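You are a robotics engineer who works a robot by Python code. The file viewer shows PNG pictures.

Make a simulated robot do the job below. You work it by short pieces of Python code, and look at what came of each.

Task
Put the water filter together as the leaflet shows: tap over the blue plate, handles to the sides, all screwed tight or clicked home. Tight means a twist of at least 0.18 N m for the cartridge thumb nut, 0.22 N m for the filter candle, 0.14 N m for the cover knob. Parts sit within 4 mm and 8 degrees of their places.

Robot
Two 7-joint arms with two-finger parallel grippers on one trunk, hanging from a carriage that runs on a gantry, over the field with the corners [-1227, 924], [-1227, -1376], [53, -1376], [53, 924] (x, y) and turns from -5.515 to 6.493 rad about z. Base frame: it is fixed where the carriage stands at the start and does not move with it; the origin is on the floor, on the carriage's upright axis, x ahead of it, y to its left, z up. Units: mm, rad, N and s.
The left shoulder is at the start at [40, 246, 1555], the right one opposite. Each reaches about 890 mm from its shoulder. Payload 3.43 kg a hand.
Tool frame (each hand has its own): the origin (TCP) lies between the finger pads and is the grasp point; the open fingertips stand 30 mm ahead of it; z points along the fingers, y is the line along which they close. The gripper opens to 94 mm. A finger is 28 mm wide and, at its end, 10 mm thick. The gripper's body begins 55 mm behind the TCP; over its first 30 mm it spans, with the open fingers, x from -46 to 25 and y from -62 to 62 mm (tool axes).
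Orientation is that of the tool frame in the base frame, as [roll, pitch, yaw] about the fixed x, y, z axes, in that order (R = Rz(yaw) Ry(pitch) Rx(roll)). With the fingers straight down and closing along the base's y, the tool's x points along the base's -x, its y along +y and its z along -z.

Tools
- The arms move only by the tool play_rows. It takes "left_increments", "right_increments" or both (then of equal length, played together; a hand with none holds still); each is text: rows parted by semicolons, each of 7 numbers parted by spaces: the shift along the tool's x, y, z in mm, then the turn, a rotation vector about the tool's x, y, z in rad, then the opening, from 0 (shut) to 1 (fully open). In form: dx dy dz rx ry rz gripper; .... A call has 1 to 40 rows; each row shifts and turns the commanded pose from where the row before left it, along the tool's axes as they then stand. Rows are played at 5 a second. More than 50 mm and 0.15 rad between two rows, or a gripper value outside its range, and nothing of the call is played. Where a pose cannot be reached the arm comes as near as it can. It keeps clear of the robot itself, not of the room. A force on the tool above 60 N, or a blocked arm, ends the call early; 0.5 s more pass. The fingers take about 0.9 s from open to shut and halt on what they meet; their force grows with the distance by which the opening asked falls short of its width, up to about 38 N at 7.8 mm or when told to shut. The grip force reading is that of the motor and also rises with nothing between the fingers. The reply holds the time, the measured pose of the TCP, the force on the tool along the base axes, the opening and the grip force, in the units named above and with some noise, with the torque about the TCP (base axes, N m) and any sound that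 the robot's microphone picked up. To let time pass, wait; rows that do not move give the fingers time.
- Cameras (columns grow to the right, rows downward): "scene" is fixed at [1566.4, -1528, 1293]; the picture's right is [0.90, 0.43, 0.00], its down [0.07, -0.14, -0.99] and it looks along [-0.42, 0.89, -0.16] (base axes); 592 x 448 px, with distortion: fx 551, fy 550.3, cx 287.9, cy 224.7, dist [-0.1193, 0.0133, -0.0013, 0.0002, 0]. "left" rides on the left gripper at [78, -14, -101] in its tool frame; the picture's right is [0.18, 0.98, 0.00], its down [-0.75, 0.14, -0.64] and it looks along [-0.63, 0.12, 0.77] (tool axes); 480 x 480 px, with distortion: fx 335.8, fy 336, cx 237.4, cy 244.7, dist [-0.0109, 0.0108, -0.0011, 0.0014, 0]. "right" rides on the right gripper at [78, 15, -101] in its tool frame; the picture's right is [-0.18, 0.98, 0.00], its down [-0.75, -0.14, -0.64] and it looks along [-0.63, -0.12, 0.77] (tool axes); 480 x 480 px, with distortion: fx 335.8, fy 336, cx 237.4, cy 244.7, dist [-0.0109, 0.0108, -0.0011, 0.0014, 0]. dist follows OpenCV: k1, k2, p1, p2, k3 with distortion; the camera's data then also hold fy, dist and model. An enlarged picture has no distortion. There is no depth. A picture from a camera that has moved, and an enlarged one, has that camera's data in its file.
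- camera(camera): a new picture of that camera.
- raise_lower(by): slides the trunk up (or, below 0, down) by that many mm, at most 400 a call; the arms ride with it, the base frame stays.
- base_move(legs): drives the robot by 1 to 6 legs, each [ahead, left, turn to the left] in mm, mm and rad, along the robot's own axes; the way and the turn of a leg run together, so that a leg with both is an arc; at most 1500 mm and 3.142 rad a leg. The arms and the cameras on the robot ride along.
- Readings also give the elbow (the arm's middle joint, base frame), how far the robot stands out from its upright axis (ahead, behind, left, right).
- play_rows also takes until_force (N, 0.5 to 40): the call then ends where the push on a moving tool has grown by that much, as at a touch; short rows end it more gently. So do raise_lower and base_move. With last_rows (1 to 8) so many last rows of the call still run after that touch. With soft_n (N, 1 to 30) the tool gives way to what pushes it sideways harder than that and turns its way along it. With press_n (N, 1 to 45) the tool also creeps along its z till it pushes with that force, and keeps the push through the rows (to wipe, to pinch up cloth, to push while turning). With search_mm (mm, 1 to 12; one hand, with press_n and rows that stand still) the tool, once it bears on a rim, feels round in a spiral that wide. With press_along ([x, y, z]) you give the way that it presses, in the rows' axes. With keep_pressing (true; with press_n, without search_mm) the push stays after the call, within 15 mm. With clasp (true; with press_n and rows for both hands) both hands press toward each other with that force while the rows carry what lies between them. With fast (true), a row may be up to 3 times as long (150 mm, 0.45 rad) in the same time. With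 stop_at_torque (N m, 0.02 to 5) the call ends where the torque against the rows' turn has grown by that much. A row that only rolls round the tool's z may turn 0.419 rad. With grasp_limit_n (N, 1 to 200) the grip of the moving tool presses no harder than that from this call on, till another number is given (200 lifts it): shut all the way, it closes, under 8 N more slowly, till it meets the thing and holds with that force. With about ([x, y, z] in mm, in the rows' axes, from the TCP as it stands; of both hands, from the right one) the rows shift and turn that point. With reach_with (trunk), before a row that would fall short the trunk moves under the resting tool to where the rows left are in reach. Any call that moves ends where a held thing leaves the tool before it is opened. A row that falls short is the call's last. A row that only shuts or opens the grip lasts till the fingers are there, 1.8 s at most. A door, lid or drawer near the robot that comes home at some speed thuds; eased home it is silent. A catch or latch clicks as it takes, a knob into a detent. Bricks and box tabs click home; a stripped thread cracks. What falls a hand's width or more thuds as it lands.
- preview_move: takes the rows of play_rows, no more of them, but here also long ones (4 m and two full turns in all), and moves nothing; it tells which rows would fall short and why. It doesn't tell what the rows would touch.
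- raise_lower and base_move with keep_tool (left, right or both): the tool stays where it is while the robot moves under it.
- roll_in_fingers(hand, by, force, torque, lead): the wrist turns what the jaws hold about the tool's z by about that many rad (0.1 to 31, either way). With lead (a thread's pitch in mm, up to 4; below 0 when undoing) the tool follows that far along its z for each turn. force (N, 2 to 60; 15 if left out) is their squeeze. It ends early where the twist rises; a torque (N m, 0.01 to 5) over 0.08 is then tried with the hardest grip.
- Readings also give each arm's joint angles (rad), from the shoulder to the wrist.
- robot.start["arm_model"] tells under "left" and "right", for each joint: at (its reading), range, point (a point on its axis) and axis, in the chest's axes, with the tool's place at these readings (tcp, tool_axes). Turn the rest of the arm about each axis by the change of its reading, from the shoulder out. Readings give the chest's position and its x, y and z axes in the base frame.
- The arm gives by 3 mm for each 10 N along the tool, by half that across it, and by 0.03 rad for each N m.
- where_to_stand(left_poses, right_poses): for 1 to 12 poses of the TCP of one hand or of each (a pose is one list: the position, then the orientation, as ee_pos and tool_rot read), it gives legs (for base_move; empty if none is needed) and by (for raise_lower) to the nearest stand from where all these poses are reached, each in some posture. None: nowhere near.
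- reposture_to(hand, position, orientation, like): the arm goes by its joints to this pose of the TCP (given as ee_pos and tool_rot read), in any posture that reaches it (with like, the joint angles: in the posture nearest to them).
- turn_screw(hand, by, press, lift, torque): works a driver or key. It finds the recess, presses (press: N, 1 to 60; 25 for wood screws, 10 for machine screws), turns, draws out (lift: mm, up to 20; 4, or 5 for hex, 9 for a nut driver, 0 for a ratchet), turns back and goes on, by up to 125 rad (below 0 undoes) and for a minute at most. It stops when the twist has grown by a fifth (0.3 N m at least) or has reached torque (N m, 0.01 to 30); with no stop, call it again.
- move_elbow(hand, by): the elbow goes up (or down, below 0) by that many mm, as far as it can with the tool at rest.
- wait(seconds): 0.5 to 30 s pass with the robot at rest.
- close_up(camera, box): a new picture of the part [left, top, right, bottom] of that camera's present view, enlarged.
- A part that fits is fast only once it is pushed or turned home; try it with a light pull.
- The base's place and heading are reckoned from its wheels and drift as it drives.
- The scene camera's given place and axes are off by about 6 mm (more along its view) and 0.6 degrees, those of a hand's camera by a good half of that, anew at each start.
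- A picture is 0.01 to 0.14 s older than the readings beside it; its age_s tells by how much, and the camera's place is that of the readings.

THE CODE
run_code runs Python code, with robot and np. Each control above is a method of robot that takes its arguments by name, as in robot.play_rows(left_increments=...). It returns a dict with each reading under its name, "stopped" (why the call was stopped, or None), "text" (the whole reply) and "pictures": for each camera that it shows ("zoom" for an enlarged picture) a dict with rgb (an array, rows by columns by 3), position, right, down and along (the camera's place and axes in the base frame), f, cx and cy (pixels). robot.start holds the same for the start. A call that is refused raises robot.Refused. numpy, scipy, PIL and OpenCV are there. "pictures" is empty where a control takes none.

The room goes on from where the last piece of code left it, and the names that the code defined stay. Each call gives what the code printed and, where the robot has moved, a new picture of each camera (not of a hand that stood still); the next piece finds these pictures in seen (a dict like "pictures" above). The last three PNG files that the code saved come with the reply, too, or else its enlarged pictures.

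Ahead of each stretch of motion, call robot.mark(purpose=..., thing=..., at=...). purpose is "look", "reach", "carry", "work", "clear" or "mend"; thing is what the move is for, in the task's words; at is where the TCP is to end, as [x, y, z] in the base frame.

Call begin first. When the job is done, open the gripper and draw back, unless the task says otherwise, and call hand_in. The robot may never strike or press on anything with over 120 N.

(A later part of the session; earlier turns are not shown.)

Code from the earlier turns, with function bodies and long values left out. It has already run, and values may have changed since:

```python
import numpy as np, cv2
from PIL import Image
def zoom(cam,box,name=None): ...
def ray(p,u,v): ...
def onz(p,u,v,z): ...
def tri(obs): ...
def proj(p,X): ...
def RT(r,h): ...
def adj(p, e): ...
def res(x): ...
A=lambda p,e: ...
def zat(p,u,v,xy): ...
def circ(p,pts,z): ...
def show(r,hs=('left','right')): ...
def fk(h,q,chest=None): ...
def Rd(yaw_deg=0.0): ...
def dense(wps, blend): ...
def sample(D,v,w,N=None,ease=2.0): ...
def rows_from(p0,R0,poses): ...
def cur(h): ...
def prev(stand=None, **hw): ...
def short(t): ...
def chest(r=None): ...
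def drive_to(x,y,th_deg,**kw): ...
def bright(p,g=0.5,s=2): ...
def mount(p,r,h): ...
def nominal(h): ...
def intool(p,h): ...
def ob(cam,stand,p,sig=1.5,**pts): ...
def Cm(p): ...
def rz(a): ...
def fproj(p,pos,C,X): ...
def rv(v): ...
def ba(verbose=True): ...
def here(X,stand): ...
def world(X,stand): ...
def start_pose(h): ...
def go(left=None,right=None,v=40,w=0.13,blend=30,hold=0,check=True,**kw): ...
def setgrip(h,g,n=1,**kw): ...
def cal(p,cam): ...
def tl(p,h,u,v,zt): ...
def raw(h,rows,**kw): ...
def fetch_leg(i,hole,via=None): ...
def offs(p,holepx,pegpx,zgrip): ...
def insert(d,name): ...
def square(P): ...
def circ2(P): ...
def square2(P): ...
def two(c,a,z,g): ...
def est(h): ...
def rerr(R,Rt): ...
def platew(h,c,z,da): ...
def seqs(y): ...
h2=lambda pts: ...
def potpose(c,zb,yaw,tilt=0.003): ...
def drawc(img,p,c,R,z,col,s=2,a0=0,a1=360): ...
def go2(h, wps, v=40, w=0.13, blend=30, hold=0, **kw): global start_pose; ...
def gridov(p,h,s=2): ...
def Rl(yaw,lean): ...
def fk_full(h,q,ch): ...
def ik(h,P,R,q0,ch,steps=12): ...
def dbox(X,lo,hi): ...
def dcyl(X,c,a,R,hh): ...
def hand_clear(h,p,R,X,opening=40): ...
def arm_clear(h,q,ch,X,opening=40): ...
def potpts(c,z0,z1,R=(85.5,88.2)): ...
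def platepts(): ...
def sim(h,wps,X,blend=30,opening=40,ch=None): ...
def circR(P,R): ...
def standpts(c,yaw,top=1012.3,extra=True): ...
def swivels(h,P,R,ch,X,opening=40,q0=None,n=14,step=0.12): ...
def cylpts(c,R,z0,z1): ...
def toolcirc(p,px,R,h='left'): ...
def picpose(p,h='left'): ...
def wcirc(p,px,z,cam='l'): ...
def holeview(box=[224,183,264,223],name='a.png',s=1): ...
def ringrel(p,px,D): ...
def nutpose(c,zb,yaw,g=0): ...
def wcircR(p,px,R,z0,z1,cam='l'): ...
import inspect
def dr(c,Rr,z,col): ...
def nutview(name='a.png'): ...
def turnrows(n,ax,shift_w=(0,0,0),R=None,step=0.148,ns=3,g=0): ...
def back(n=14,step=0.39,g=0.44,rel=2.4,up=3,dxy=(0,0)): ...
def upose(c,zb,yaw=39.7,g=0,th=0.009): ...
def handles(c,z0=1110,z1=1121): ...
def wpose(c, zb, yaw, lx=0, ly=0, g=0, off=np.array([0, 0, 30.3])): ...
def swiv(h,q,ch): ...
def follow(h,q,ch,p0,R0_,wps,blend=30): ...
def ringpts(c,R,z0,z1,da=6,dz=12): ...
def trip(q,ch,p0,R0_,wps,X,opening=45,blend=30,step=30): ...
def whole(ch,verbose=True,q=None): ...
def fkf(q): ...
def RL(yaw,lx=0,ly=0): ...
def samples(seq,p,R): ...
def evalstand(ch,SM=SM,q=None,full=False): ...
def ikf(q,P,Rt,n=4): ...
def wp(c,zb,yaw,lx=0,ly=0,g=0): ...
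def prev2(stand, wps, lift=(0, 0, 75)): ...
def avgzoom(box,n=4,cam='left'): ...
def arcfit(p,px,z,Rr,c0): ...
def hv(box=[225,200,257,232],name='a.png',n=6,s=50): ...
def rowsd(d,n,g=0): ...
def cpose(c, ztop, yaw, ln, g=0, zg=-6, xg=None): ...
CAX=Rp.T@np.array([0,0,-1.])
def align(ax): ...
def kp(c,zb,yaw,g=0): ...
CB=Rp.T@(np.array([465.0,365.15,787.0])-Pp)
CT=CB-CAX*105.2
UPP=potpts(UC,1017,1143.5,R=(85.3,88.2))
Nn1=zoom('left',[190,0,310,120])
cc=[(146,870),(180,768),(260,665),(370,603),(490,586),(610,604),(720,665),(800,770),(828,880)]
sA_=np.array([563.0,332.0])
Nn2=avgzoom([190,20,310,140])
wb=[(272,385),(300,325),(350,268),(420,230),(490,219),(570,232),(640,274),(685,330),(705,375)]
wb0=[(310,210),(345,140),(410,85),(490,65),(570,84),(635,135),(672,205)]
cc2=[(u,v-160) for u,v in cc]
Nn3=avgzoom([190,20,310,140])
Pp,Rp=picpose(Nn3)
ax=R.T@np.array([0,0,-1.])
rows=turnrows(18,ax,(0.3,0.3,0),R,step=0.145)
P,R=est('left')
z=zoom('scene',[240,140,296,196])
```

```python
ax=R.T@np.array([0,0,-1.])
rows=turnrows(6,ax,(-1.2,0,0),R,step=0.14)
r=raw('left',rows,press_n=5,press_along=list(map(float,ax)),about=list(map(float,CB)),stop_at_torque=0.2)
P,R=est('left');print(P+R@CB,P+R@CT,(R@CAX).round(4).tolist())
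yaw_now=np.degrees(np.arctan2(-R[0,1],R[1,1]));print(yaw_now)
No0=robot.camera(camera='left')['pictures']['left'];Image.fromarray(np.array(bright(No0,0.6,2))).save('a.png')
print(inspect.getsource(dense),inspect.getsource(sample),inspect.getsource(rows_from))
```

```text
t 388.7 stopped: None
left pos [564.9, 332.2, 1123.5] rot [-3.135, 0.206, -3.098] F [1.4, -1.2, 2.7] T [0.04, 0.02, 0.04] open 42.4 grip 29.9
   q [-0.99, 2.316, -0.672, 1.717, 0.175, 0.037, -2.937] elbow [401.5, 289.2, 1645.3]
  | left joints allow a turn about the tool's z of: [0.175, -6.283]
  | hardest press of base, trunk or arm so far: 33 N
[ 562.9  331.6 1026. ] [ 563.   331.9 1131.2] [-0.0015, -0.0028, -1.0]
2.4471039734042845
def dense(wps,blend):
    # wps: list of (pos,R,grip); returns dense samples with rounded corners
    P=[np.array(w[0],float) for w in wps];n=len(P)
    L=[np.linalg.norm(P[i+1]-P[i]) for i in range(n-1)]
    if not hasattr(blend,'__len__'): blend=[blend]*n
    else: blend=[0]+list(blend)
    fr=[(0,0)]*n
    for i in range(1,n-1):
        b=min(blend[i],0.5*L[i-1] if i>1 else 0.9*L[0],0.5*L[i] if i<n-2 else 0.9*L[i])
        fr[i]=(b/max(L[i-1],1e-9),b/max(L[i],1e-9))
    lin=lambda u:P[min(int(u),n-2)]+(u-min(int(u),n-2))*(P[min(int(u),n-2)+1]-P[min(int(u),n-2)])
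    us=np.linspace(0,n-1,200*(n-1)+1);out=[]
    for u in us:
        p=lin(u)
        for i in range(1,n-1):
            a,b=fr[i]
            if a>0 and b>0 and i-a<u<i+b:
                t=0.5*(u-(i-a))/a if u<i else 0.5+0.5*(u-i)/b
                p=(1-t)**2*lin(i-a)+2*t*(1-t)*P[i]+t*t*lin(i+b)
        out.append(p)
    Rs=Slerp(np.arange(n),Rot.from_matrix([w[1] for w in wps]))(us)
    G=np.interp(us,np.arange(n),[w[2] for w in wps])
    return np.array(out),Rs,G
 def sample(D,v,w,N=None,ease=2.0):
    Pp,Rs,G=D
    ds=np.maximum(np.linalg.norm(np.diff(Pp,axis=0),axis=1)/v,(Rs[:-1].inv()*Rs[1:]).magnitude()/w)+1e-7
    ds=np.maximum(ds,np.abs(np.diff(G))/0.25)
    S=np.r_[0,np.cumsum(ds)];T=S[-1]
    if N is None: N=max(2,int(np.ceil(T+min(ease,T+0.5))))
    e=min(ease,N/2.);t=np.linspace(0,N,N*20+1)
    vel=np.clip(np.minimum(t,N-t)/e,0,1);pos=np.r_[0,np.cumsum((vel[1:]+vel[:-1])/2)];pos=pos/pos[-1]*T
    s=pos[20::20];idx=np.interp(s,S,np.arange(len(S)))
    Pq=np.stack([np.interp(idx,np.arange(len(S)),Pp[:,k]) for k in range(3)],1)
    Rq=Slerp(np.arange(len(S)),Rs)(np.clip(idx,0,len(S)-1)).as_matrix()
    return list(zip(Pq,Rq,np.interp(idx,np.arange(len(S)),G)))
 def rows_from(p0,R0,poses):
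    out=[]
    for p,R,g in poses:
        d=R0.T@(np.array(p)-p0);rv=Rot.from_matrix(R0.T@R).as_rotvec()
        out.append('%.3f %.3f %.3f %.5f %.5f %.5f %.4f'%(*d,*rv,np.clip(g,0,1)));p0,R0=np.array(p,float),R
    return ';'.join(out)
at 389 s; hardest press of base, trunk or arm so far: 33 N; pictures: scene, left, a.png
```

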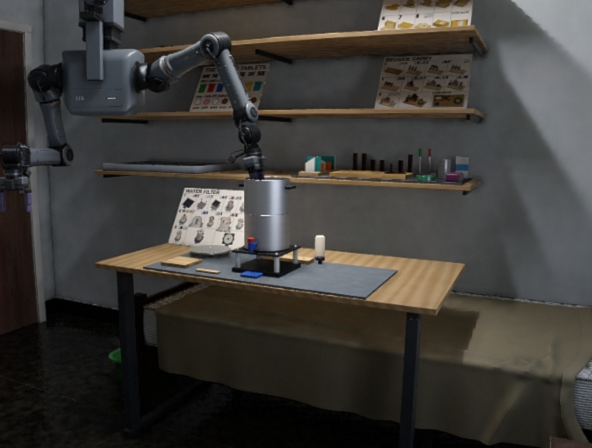

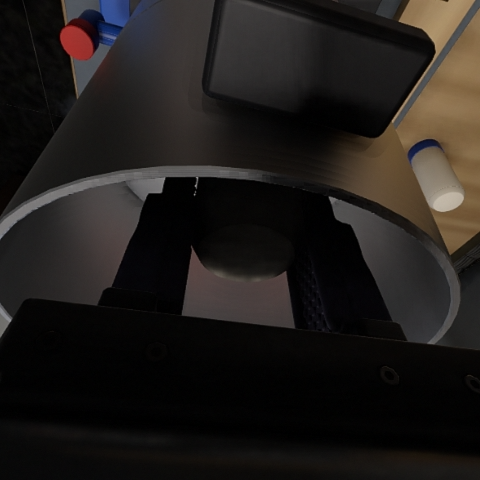

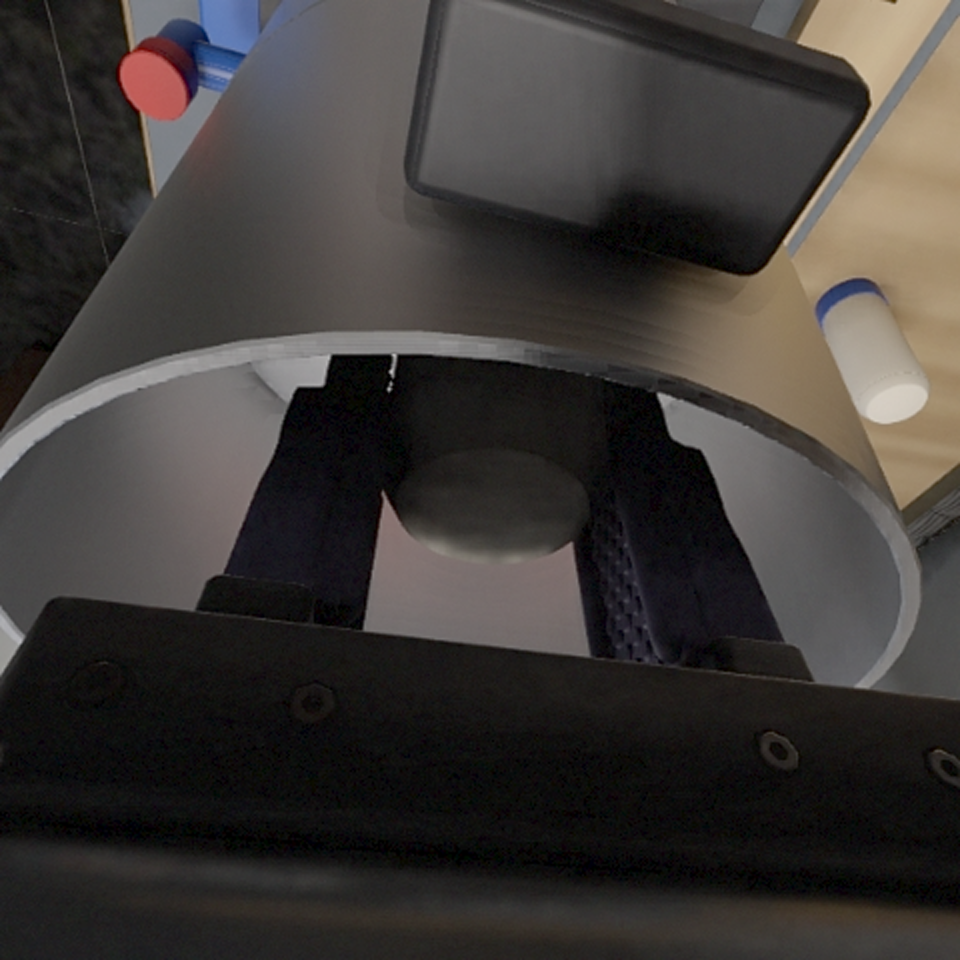

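```python
cA=np.array([563.0,331.8])
r=setgrip('left',0.56);P,R=est('left')
path=sample(dense([(P,R,0.56),(np.array([*cA,1140]),Rl(12,0) if False else Rd(12)@rv(np.array([0,-0.07,0])),0.56),(np.array([*cA,1151]),Rd(28),0.56)],5),9,0.14)
rows=rows_from(P,R,path)+';'+';'.join(['0 0 0 0 0 -0.405 0.56']*15)+';0 0 8 0 0 0 0.56;0 0 6 0 0 0 0.55'
t=robot.preview_move(left_increments=rows)['text'];print(len(path),t)
if 'every row' in t:
    r=raw('left',rows);P,R=est('left');print(P,np.degrees(np.arctan2(-R[0,1],R[1,1])),R[:,2].round(4).tolist())
    No1=avgzoom([130,100,370,340],3);Image.fromarray(np.array(bright(No1,0.55,2))).save('a.png')
```

```text
t 390.4 stopped: None
left pos [564.5, 332.7, 1123.5] rot [-3.135, 0.206, -3.098] F [-0.9, 0.3, 0.2] T [0.0, -0.02, 0.0] open 52.4 grip 0.1
   q [-0.99, 2.316, -0.674, 1.717, 0.175, 0.037, -2.939] elbow [401.5, 289.2, 1645.3]
  | left joints allow a turn about the tool's z of: [0.175, -6.283]
  | hardest press of base, trunk or arm so far: 33 N
7 every row is in reach
t 395.6 stopped: None
left pos [564.0, 333.2, 1135.2] rot [-3.137, 0.0, -2.864] F [-0.3, -0.6, 0.2] T [0.03, -0.02, 0.01] open 52.4 grip 0.0
   q [0.265, 1.714, -0.963, 1.534, -0.876, 0.162, 2.896] elbow [391.6, 485.3, 1576.0]
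  | left joints allow a turn about the tool's z of: [6.283, 0.0]
  | hardest press of base, trunk or arm so far: 33 N
[ 564.2  333.5 1135. ] 15.928685280485263 [0.0017, -0.0031, -1.0]
at 396 s; hardest press of base, trunk or arm so far: 33 N; pictures: scene, left, a.png
```

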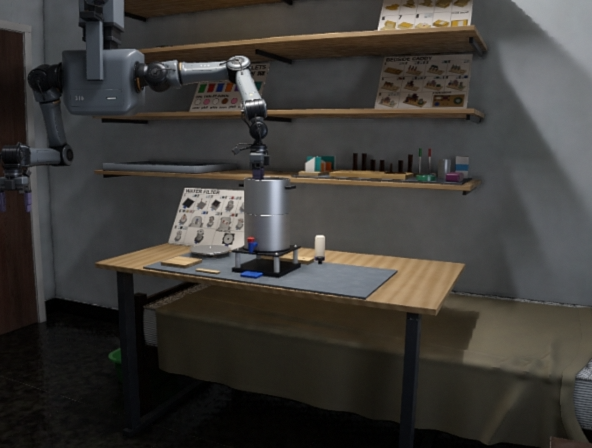

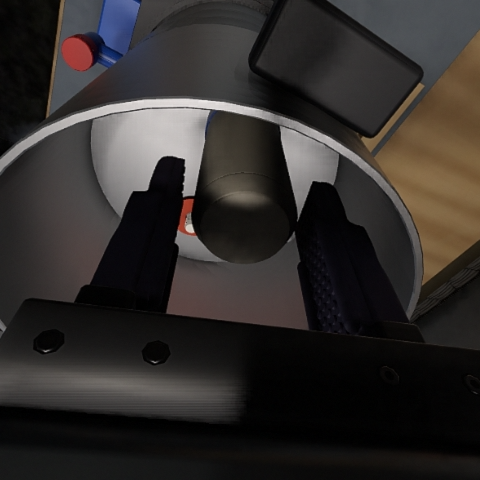

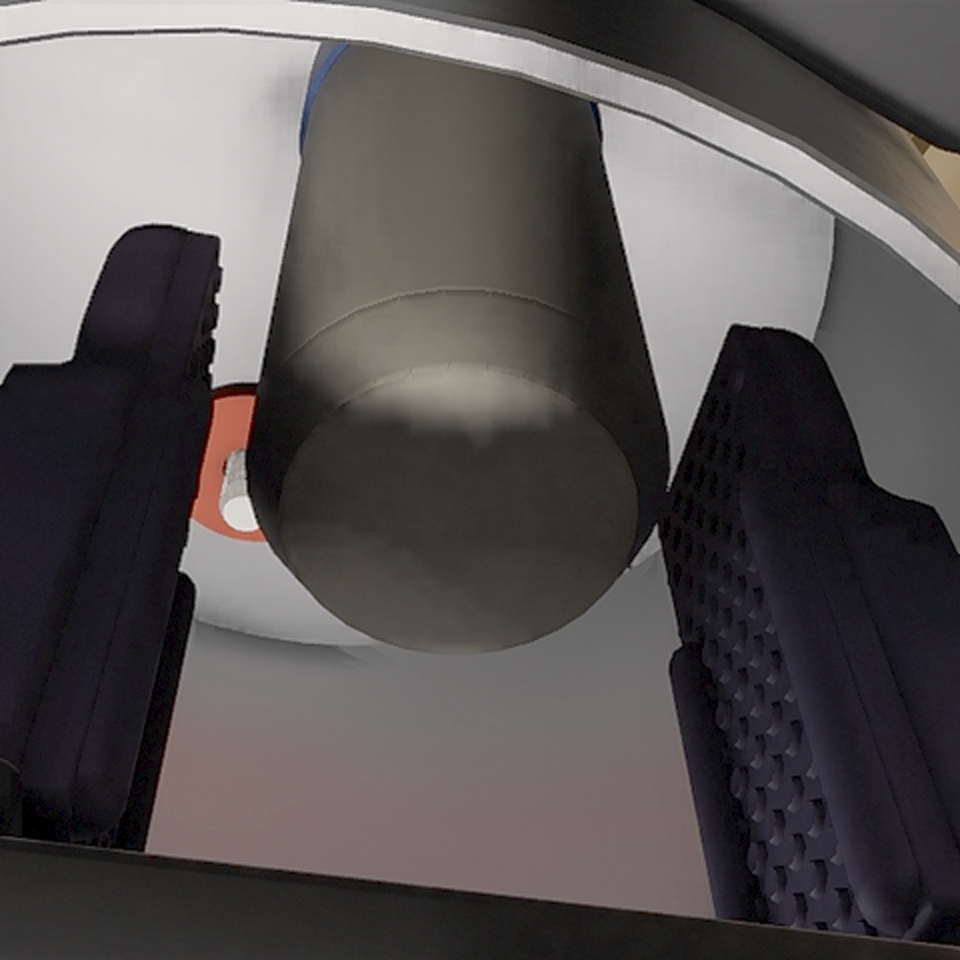

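```python
ct=[(280,505),(310,428),(375,382),(460,363),(545,384),(608,436),(638,515),(610,593),(545,638),(460,654),(375,635),(310,585)]
print(toolcirc(No1,h2(ct),17.2),wcircR(No1,h2(ct),17.2,1100,1160),picpose(No1)[0])
cs=[(270,385),(330,330),(400,297),(465,289),(540,304),(585,325)]
print(toolcirc(No1,h2(cs),21))
```

```text
(array([ 1.3, -0.2,  4.6]), np.float64(0.5734191167644518)) (array([ 563.1,  333.2, 1130.3]), np.float64(0.560738561800239)) [ 564.3  333.7 1134.9]
(array([ 0.5, -0.2, 12.8]), np.float64(0.2463907613990557))
at 396 s; hardest press of base, trunk or arm so far: 33 N; pictures: none, as the robot has not moved
```

```python
def yawof(R): return np.degrees(np.arctan2(-R[0,1],R[1,1]))
r=raw('left','0.7 -0.1 0 0 0 0 0.52;0 0 0 0 0 0 0',grasp_limit_n=16)
P,R=est('left');print(P)
r=raw('left',';'.join(['0 0 0 0 0 0.345 0']*16),press_n=7,stop_at_torque=0.14)
P,R=est('left');print(P,yawof(R))
z=zoom('scene',[240,140,296,196]);Image.fromarray(np.array(bright(z,0.7,2))).save('a.png')
```

```text
t 396.9 stopped: None
left pos [563.4, 331.5, 1135.6] rot [-3.139, 0.0, -2.862] F [-1.7, 2.0, 1.0] T [-0.01, 0.0, -0.01] open 41.5 grip 14.2
   q [0.267, 1.712, -0.96, 1.536, -0.881, 0.159, 2.897] elbow [390.7, 486.2, 1572.8]
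  | left joints allow a turn about the tool's z of: [6.283, 0.0]
  | hardest press of base, trunk or arm so far: 33 N
[ 563.3  331.9 1135. ]
t 400.6 stopped: None
left pos [564.6, 331.9, 1133.7] rot [-3.139, 0.003, -2.1] F [0.2, 2.2, 4.7] T [0.01, 0.07, 0.03] open 41.1 grip 13.8
   q [-0.49, 1.929, -0.56, 1.583, -0.49, 0.304, -2.379] elbow [403.1, 423.7, 1628.8]
  | left joints allow a turn about the tool's z of: [1.222, -5.585]
  | hardest press of base, trunk or arm so far: 33 N
[ 564.5  331.8 1133.4] 59.66556853358116
at 401 s; hardest press of base, trunk or arm so far: 33 N; pictures: scene, left, a.png
```

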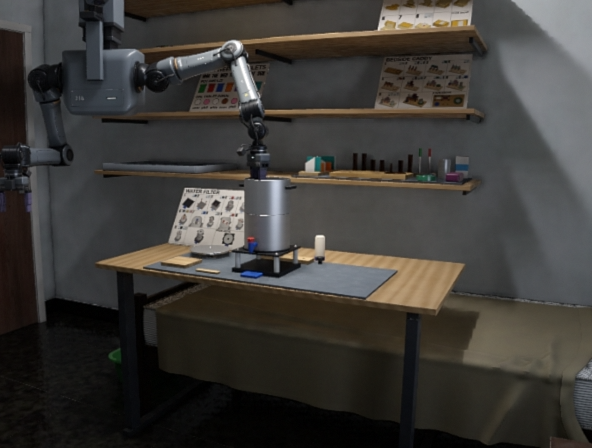

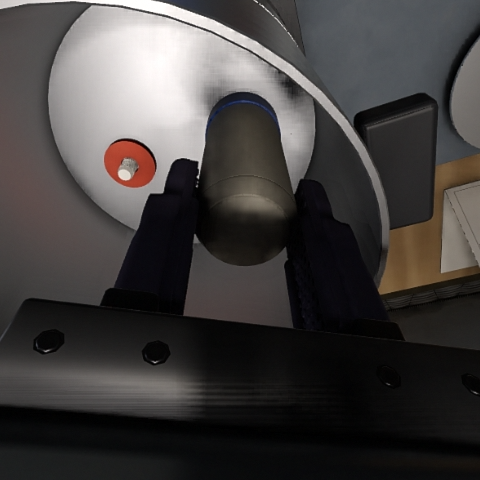

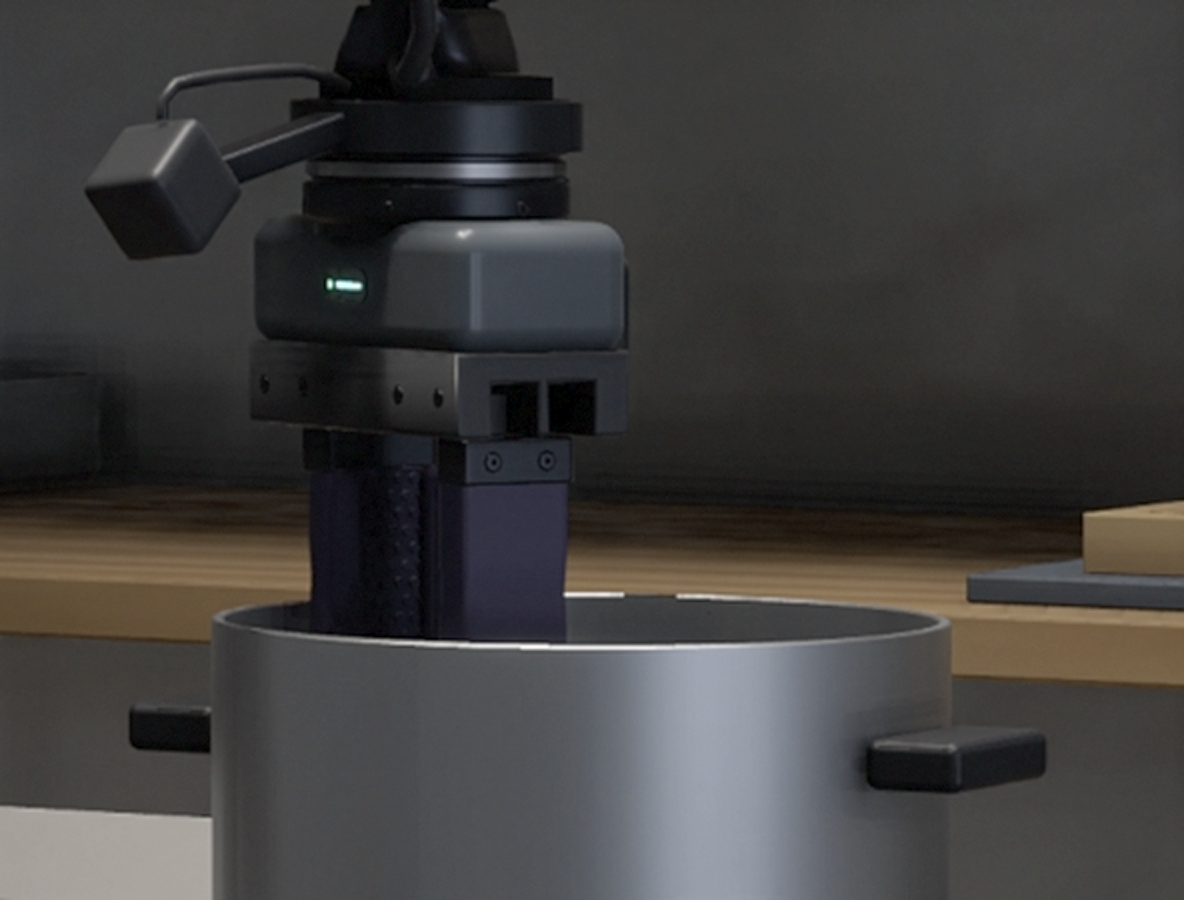

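```python
r=raw('left',';'.join(['0 0 0 0 0 0.25 0']*3),press_n=7,stop_at_torque=0.14)
P,R=est('left');print(P,yawof(R))
def cback(c,ztcp,turn,g=0.56,up=15,close=True):
    P,R=est('left');n=int(np.ceil(turn/0.41));Rf=R@rz(-turn)
    dlow=Rf.T@np.array([c[0]-P[0],c[1]-P[1],ztcp-(P[2]+up)])
    rows=['0 0 -1.5 0 0 0 %g'%g,'0 0 0 0 0 0 %g'%g,'0 0 %g 0 0 0 %g'%(-up/2,g),'0 0 %g 0 0 0 %g'%(-up/2,g)]+['0 0 0 0 0 %.4f %g'%(-turn/n,g)]*n+['%.2f %.2f %.2f 0 0 0 %g'%(*(dlow/2),g)]*2
    rows=';'.join(rows[1:] if False else rows);t=robot.preview_move(left_increments=rows)['text']
    if 'every row' not in t: raise RuntimeError(t)
    r=raw('left',rows);P,R=est('left');print(P,yawof(R));return r
if r['stopped'] is None:
    r=cback(cA,1134.5,6.15)
    No2=avgzoom([130,100,370,340],3);Image.fromarray(np.array(bright(No2,0.55,2))).save('a.png')
```

```text
t 401.6 stopped: None
left pos [564.9, 331.6, 1133.5] rot [3.141, 0.001, -2.849] F [-2.0, 2.0, 8.2] T [0.03, 0.02, 0.02] open 41.1 grip 14.4
   q [-0.649, 2.035, -0.567, 1.595, -0.295, 0.342, -3.004] elbow [407.3, 392.3, 1639.4]
  | left joints allow a turn about the tool's z of: [0.349, -6.283]
  | hardest press of base, trunk or arm so far: 33 N
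[ 565.   331.5 1133. ] 16.81150553111756
t 406.3 stopped: None
left pos [561.6, 332.3, 1132.5] rot [-3.141, 0.005, -2.985] F [-1.0, -0.8, 0.4] T [-0.01, 0.03, -0.02] open 52.5 grip 0.1
   q [0.333, 1.702, -1.019, 1.536, -0.89, 0.141, 2.77] elbow [391.6, 485.8, 1571.1]
  | left joints allow a turn about the tool's z of: [6.283, -0.175]
  | hardest press of base, trunk or arm so far: 33 N
[ 562.   332.1 1131.9] 8.993015707052411
at 406 s; hardest press of base, trunk or arm so far: 33 N; pictures: scene, left, a.png
```

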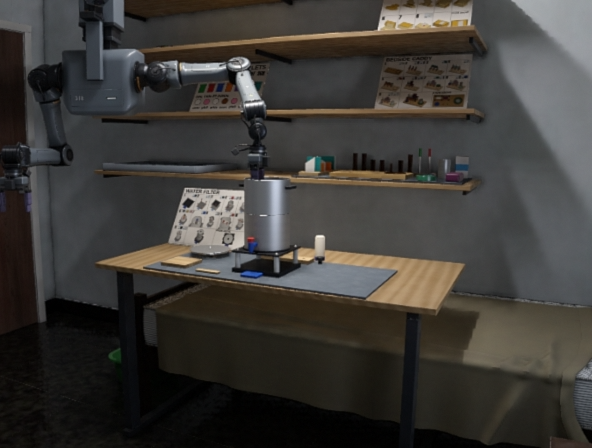

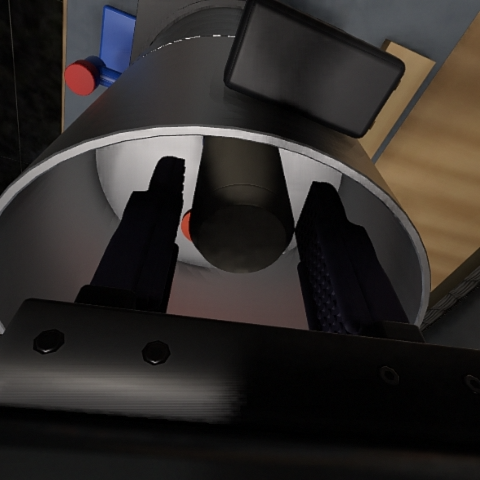

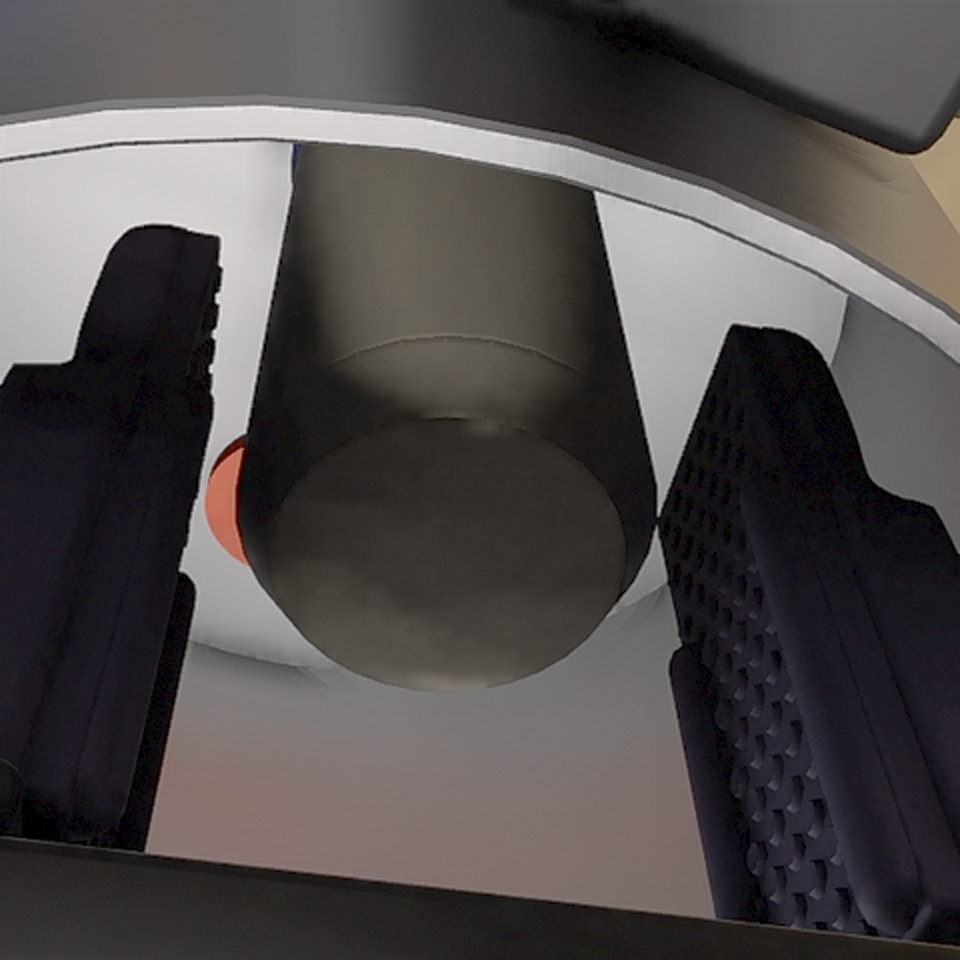

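```python
ct=[(270,552),(300,480),(365,436),(450,417),(535,437),(597,487),(626,560),(600,632),(535,675),(450,690),(365,672),(300,628)]
c_,_=toolcirc(No2,h2(ct),17.2);print(c_,wcircR(No2,h2(ct),17.2,1100,1160),picpose(No2)[0])
cs=[(330,368),(385,343),(450,336),(520,347),(585,378)]
print(toolcirc(No2,h2(cs),21))
z=zoom('scene',[240,140,296,196]);Image.fromarray(np.array(bright(z,0.7,2))).save('a.png')
```

```text
[-3.9 -0.2  4. ] (array([ 566. ,  332.1, 1127.6]), np.float64(0.488927217995613)) [ 562.3  331.8 1131.3]
(array([-6. ,  0.1, 15.9]), np.float64(0.12938847081484894))
at 406 s; hardest press of base, trunk or arm so far: 33 N; pictures: a.png
```

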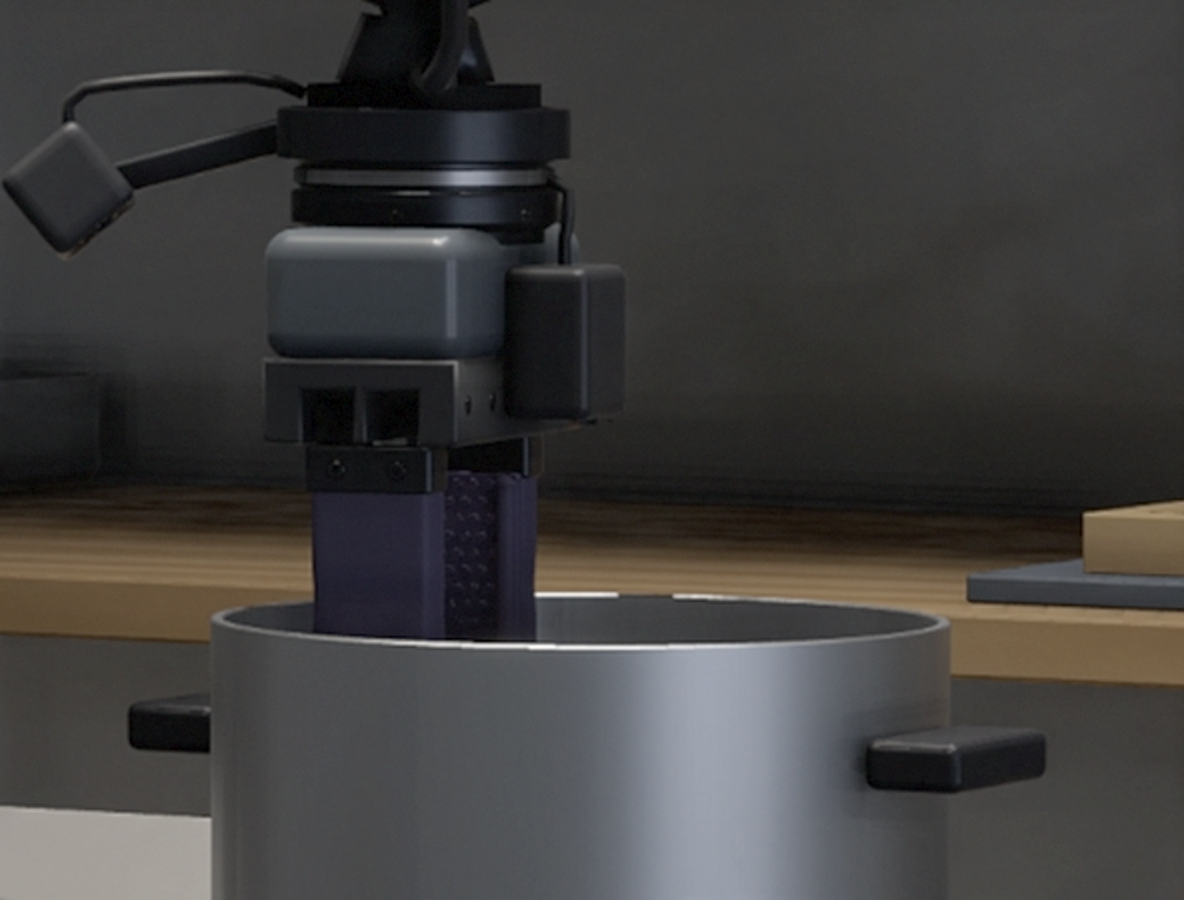

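```python
r=raw('left','-3.2 -0.1 -1 0 0 0 0.52;0 0 0 0 0 0 0')
P,R=est('left');print(P)
d=R.T@np.array([563.2-P[0],332.0-P[1],0])
r=raw('left','%.2f %.2f 0 0 0 0.1 0;'%tuple(d[:2])+';'.join(['0 0 0 0 0 0.3 0']*20),press_n=7,stop_at_torque=0.14)
P,R=est('left');print(P,yawof(R))
z=zoom('scene',[240,140,296,196]);Image.fromarray(np.array(bright(z,0.7,2))).save('a.png')
```

```text
t 407.6 stopped: None
left pos [563.2, 332.9, 1133.5] rot [-3.141, 0.005, -2.985] F [0.7, -1.0, 0.3] T [0.01, 0.06, 0.01] open 41.2 grip 14.2
   q [0.335, 1.702, -1.016, 1.531, -0.894, 0.145, 2.765] elbow [391.6, 485.8, 1571.1]
  | left joints allow a turn about the tool's z of: [6.283, -0.175]
  | hardest press of base, trunk or arm so far: 33 N
[ 563.3  332.3 1133. ]
t 412.3 stopped: None
left pos [564.6, 331.4, 1131.6] rot [-3.139, -0.003, -2.802] F [-1.2, -0.4, 4.9] T [-0.07, -0.01, 0.06] open 41.1 grip 14.0
   q [-0.569, 1.97, -0.557, 1.585, -0.401, 0.323, -3.03] elbow [405.0, 411.5, 1632.1]
  | left joints allow a turn about the tool's z of: [0.524, -6.283]
  | hardest press of base, trunk or arm so far: 33 N
[ 564.8  332.1 1131.1] 19.44171213520919
at 412 s; hardest press of base, trunk or arm so far: 33 N; pictures: scene, left, a.png
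```

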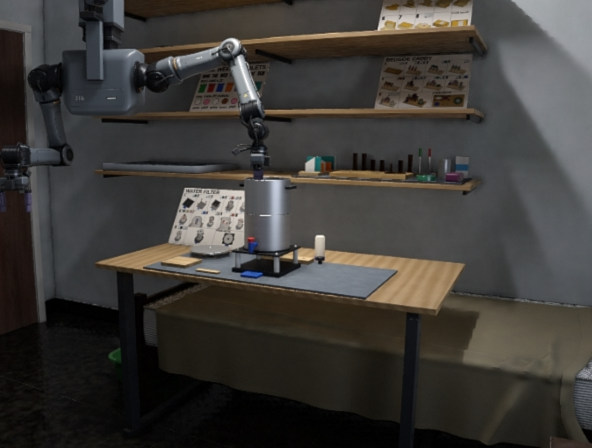

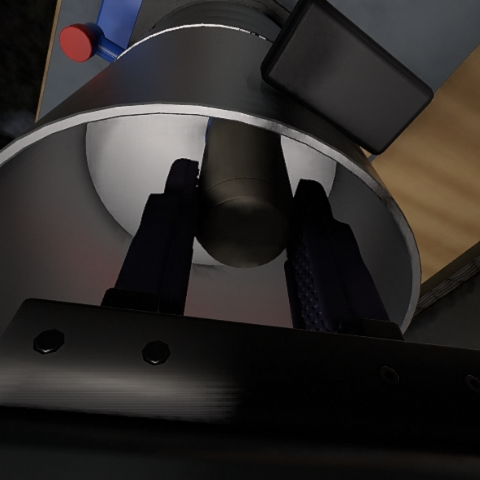

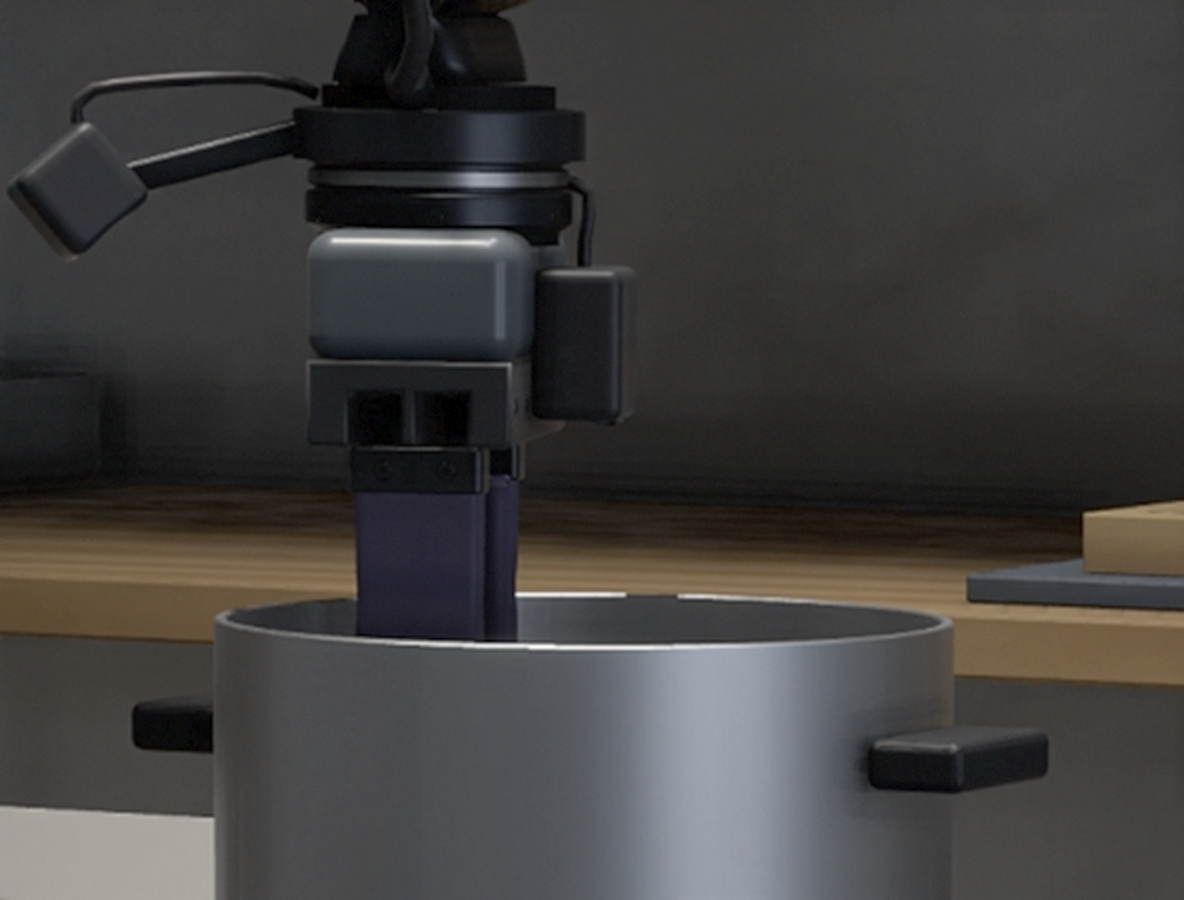

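```python
cA=np.array([564.3,332.2])
r=cback(cA,1135,6.1)
No3=avgzoom([130,100,370,340],3);Image.fromarray(np.array(bright(No3,0.55,2))).save('a.png')
```

```text
t 416.9 stopped: None
left pos [563.2, 332.7, 1134.1] rot [-3.138, 0.003, -2.986] F [-0.1, 0.5, 0.7] T [0.0, 0.02, 0.01] open 52.5 grip 0.0
   q [0.342, 1.707, -1.026, 1.538, -0.888, 0.147, 2.766] elbow [390.6, 492.3, 1573.2]
  | left joints allow a turn about the tool's z of: [6.283, -0.175]
  | hardest press of base, trunk or arm so far: 33 N
[ 563.2  333.  1133.7] 8.848412068519384
at 417 s; hardest press of base, trunk or arm so far: 33 N; pictures: scene, left, a.png
```

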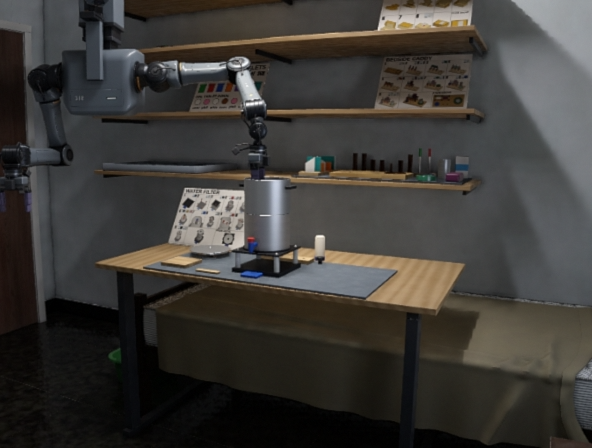

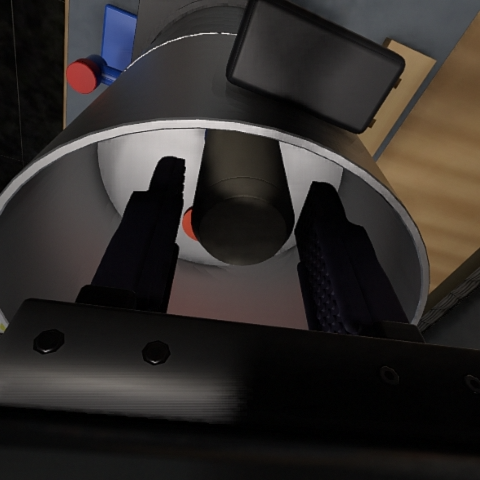

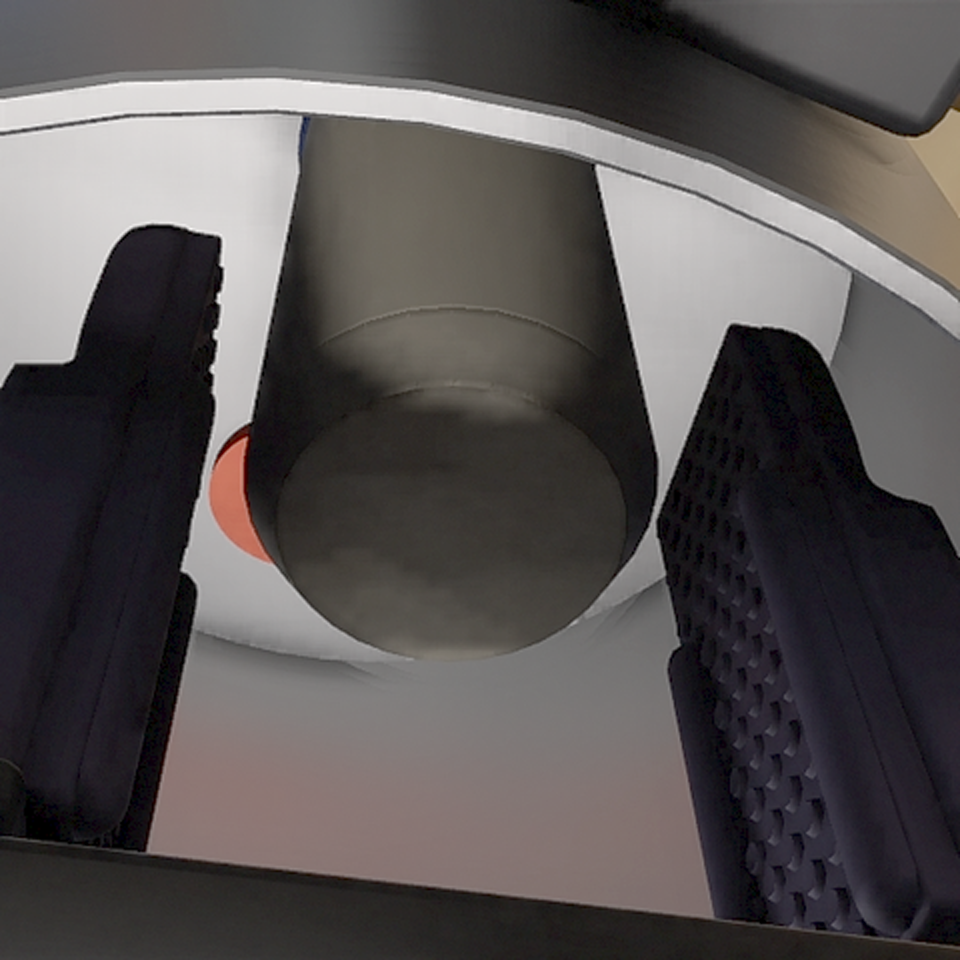

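```python
ct=[(276,520),(305,447),(370,401),(453,383),(537,403),(598,453),(626,527),(600,602),(537,646),(453,661),(370,642),(305,597)]
c_,_=toolcirc(No3,h2(ct),17.2);print(c_,wcircR(No3,h2(ct),17.2,1100,1160),picpose(No3)[0])
r=raw('left','%.2f %.2f 0 0 0 0 0.52;0 0 0 0 0 0 0'%(c_[0]*0.7,c_[1]*0.7),grasp_limit_n=22)
r=raw('left',';'.join(['0 0 0 0 0 0.2 0']*30),press_n=12,stop_at_torque=0.14)
P,R=est('left');print(P,yawof(R))
z=zoom('scene',[240,140,296,196]);Image.fromarray(np.array(bright(z,0.7,2))).save('a.png')
```

```text
[-2.1 -0.2  6.8] (array([ 565.2,  333.3, 1126.5]), np.float64(0.4320161325758747)) [ 563.1  333.3 1133.2]
t 418.1 stopped: None
left pos [563.9, 331.6, 1133.1] rot [-3.138, 0.005, -2.988] F [-0.1, 1.0, -0.5] T [-0.02, 0.02, 0.0] open 41.6 grip 21.9
   q [0.342, 1.705, -1.023, 1.531, -0.892, 0.148, 2.761] elbow [393.7, 487.9, 1568.4]
  | left joints allow a turn about the tool's z of: [6.283, -0.175]
  | hardest press of base, trunk or arm so far: 33 N
t 422.0 stopped: stopped in row 17 (left hand): the torque grew by the amount asked; the commanded pose is now the measured one
left pos [565.2, 331.0, 1133.1] rot [-3.14, 0.003, 0.192] F [-0.9, -1.3, 0.5] T [-0.01, 0.01, -0.02] open 41.6 grip 21.9
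   q [0.059, 1.731, -0.801, 1.532, -0.838, 0.185, -0.305] elbow [392.7, 476.9, 1578.0]
  | left joints allow a turn about the tool's z of: [3.491, -3.316]
  | hardest press of base, trunk or arm so far: 33 N
  | stopped in row 17 (left hand): the torque grew by the amount asked; the commanded pose is now the measured one
[ 564.6  331.4 1132.9] -169.00701911776545
at 422 s; hardest press of base, trunk or arm so far: 33 N; pictures: scene, left, a.png
```

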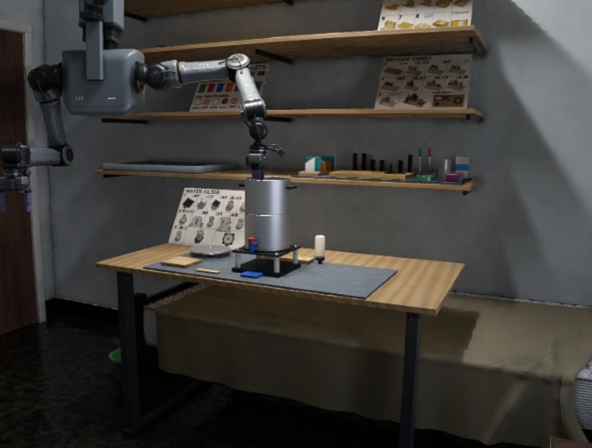

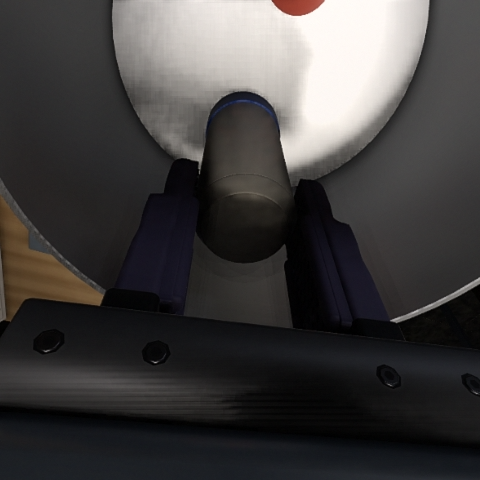

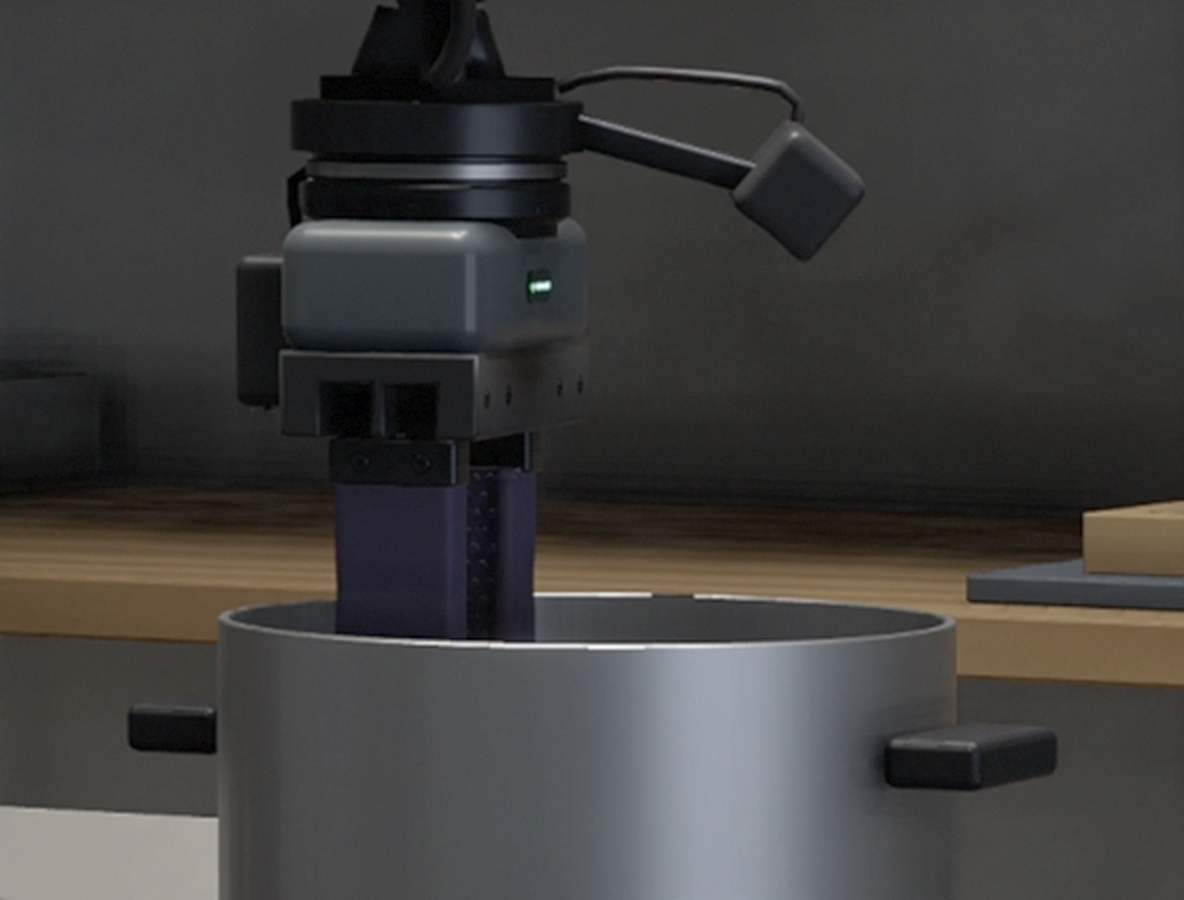

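```python
r=raw('left',';'.join(['0 0 0 0 0 0 0']*5+['0 0 0 0 0 0.05 0']*24),press_n=22,stop_at_torque=0.32,grasp_limit_n=200)
P,R=est('left');print(P,yawof(R))
z=zoom('scene',[228,164,304,284]);Image.fromarray(np.array(bright(z,0.8,2))).save('b.png')
z=zoom('scene',[240,140,296,196]);Image.fromarray(np.array(bright(z,0.7,2))).save('a.png')
```

```text
t 423.9 stopped: stopped in row 8 (left hand): the torque grew by the amount asked; the commanded pose is now the measured one
left pos [564.4, 330.7, 1133.2] rot [-3.14, 0.003, 0.159] F [-0.2, -1.9, 2.9] T [0.03, 0.03, -0.13] open 41.1 grip 37.6
   q [0.056, 1.73, -0.794, 1.534, -0.841, 0.183, -0.337] elbow [395.3, 478.7, 1581.0]
  | left joints allow a turn about the tool's z of: [3.491, -3.316]
  | hardest press of base, trunk or arm so far: 33 N
  | stopped in row 8 (left hand): the torque grew by the amount asked; the commanded pose is now the measured one
[ 563.8  330.6 1132.9] -170.8911654443258
at 424 s; hardest press of base, trunk or arm so far: 33 N; pictures: scene, b.png, a.png
```

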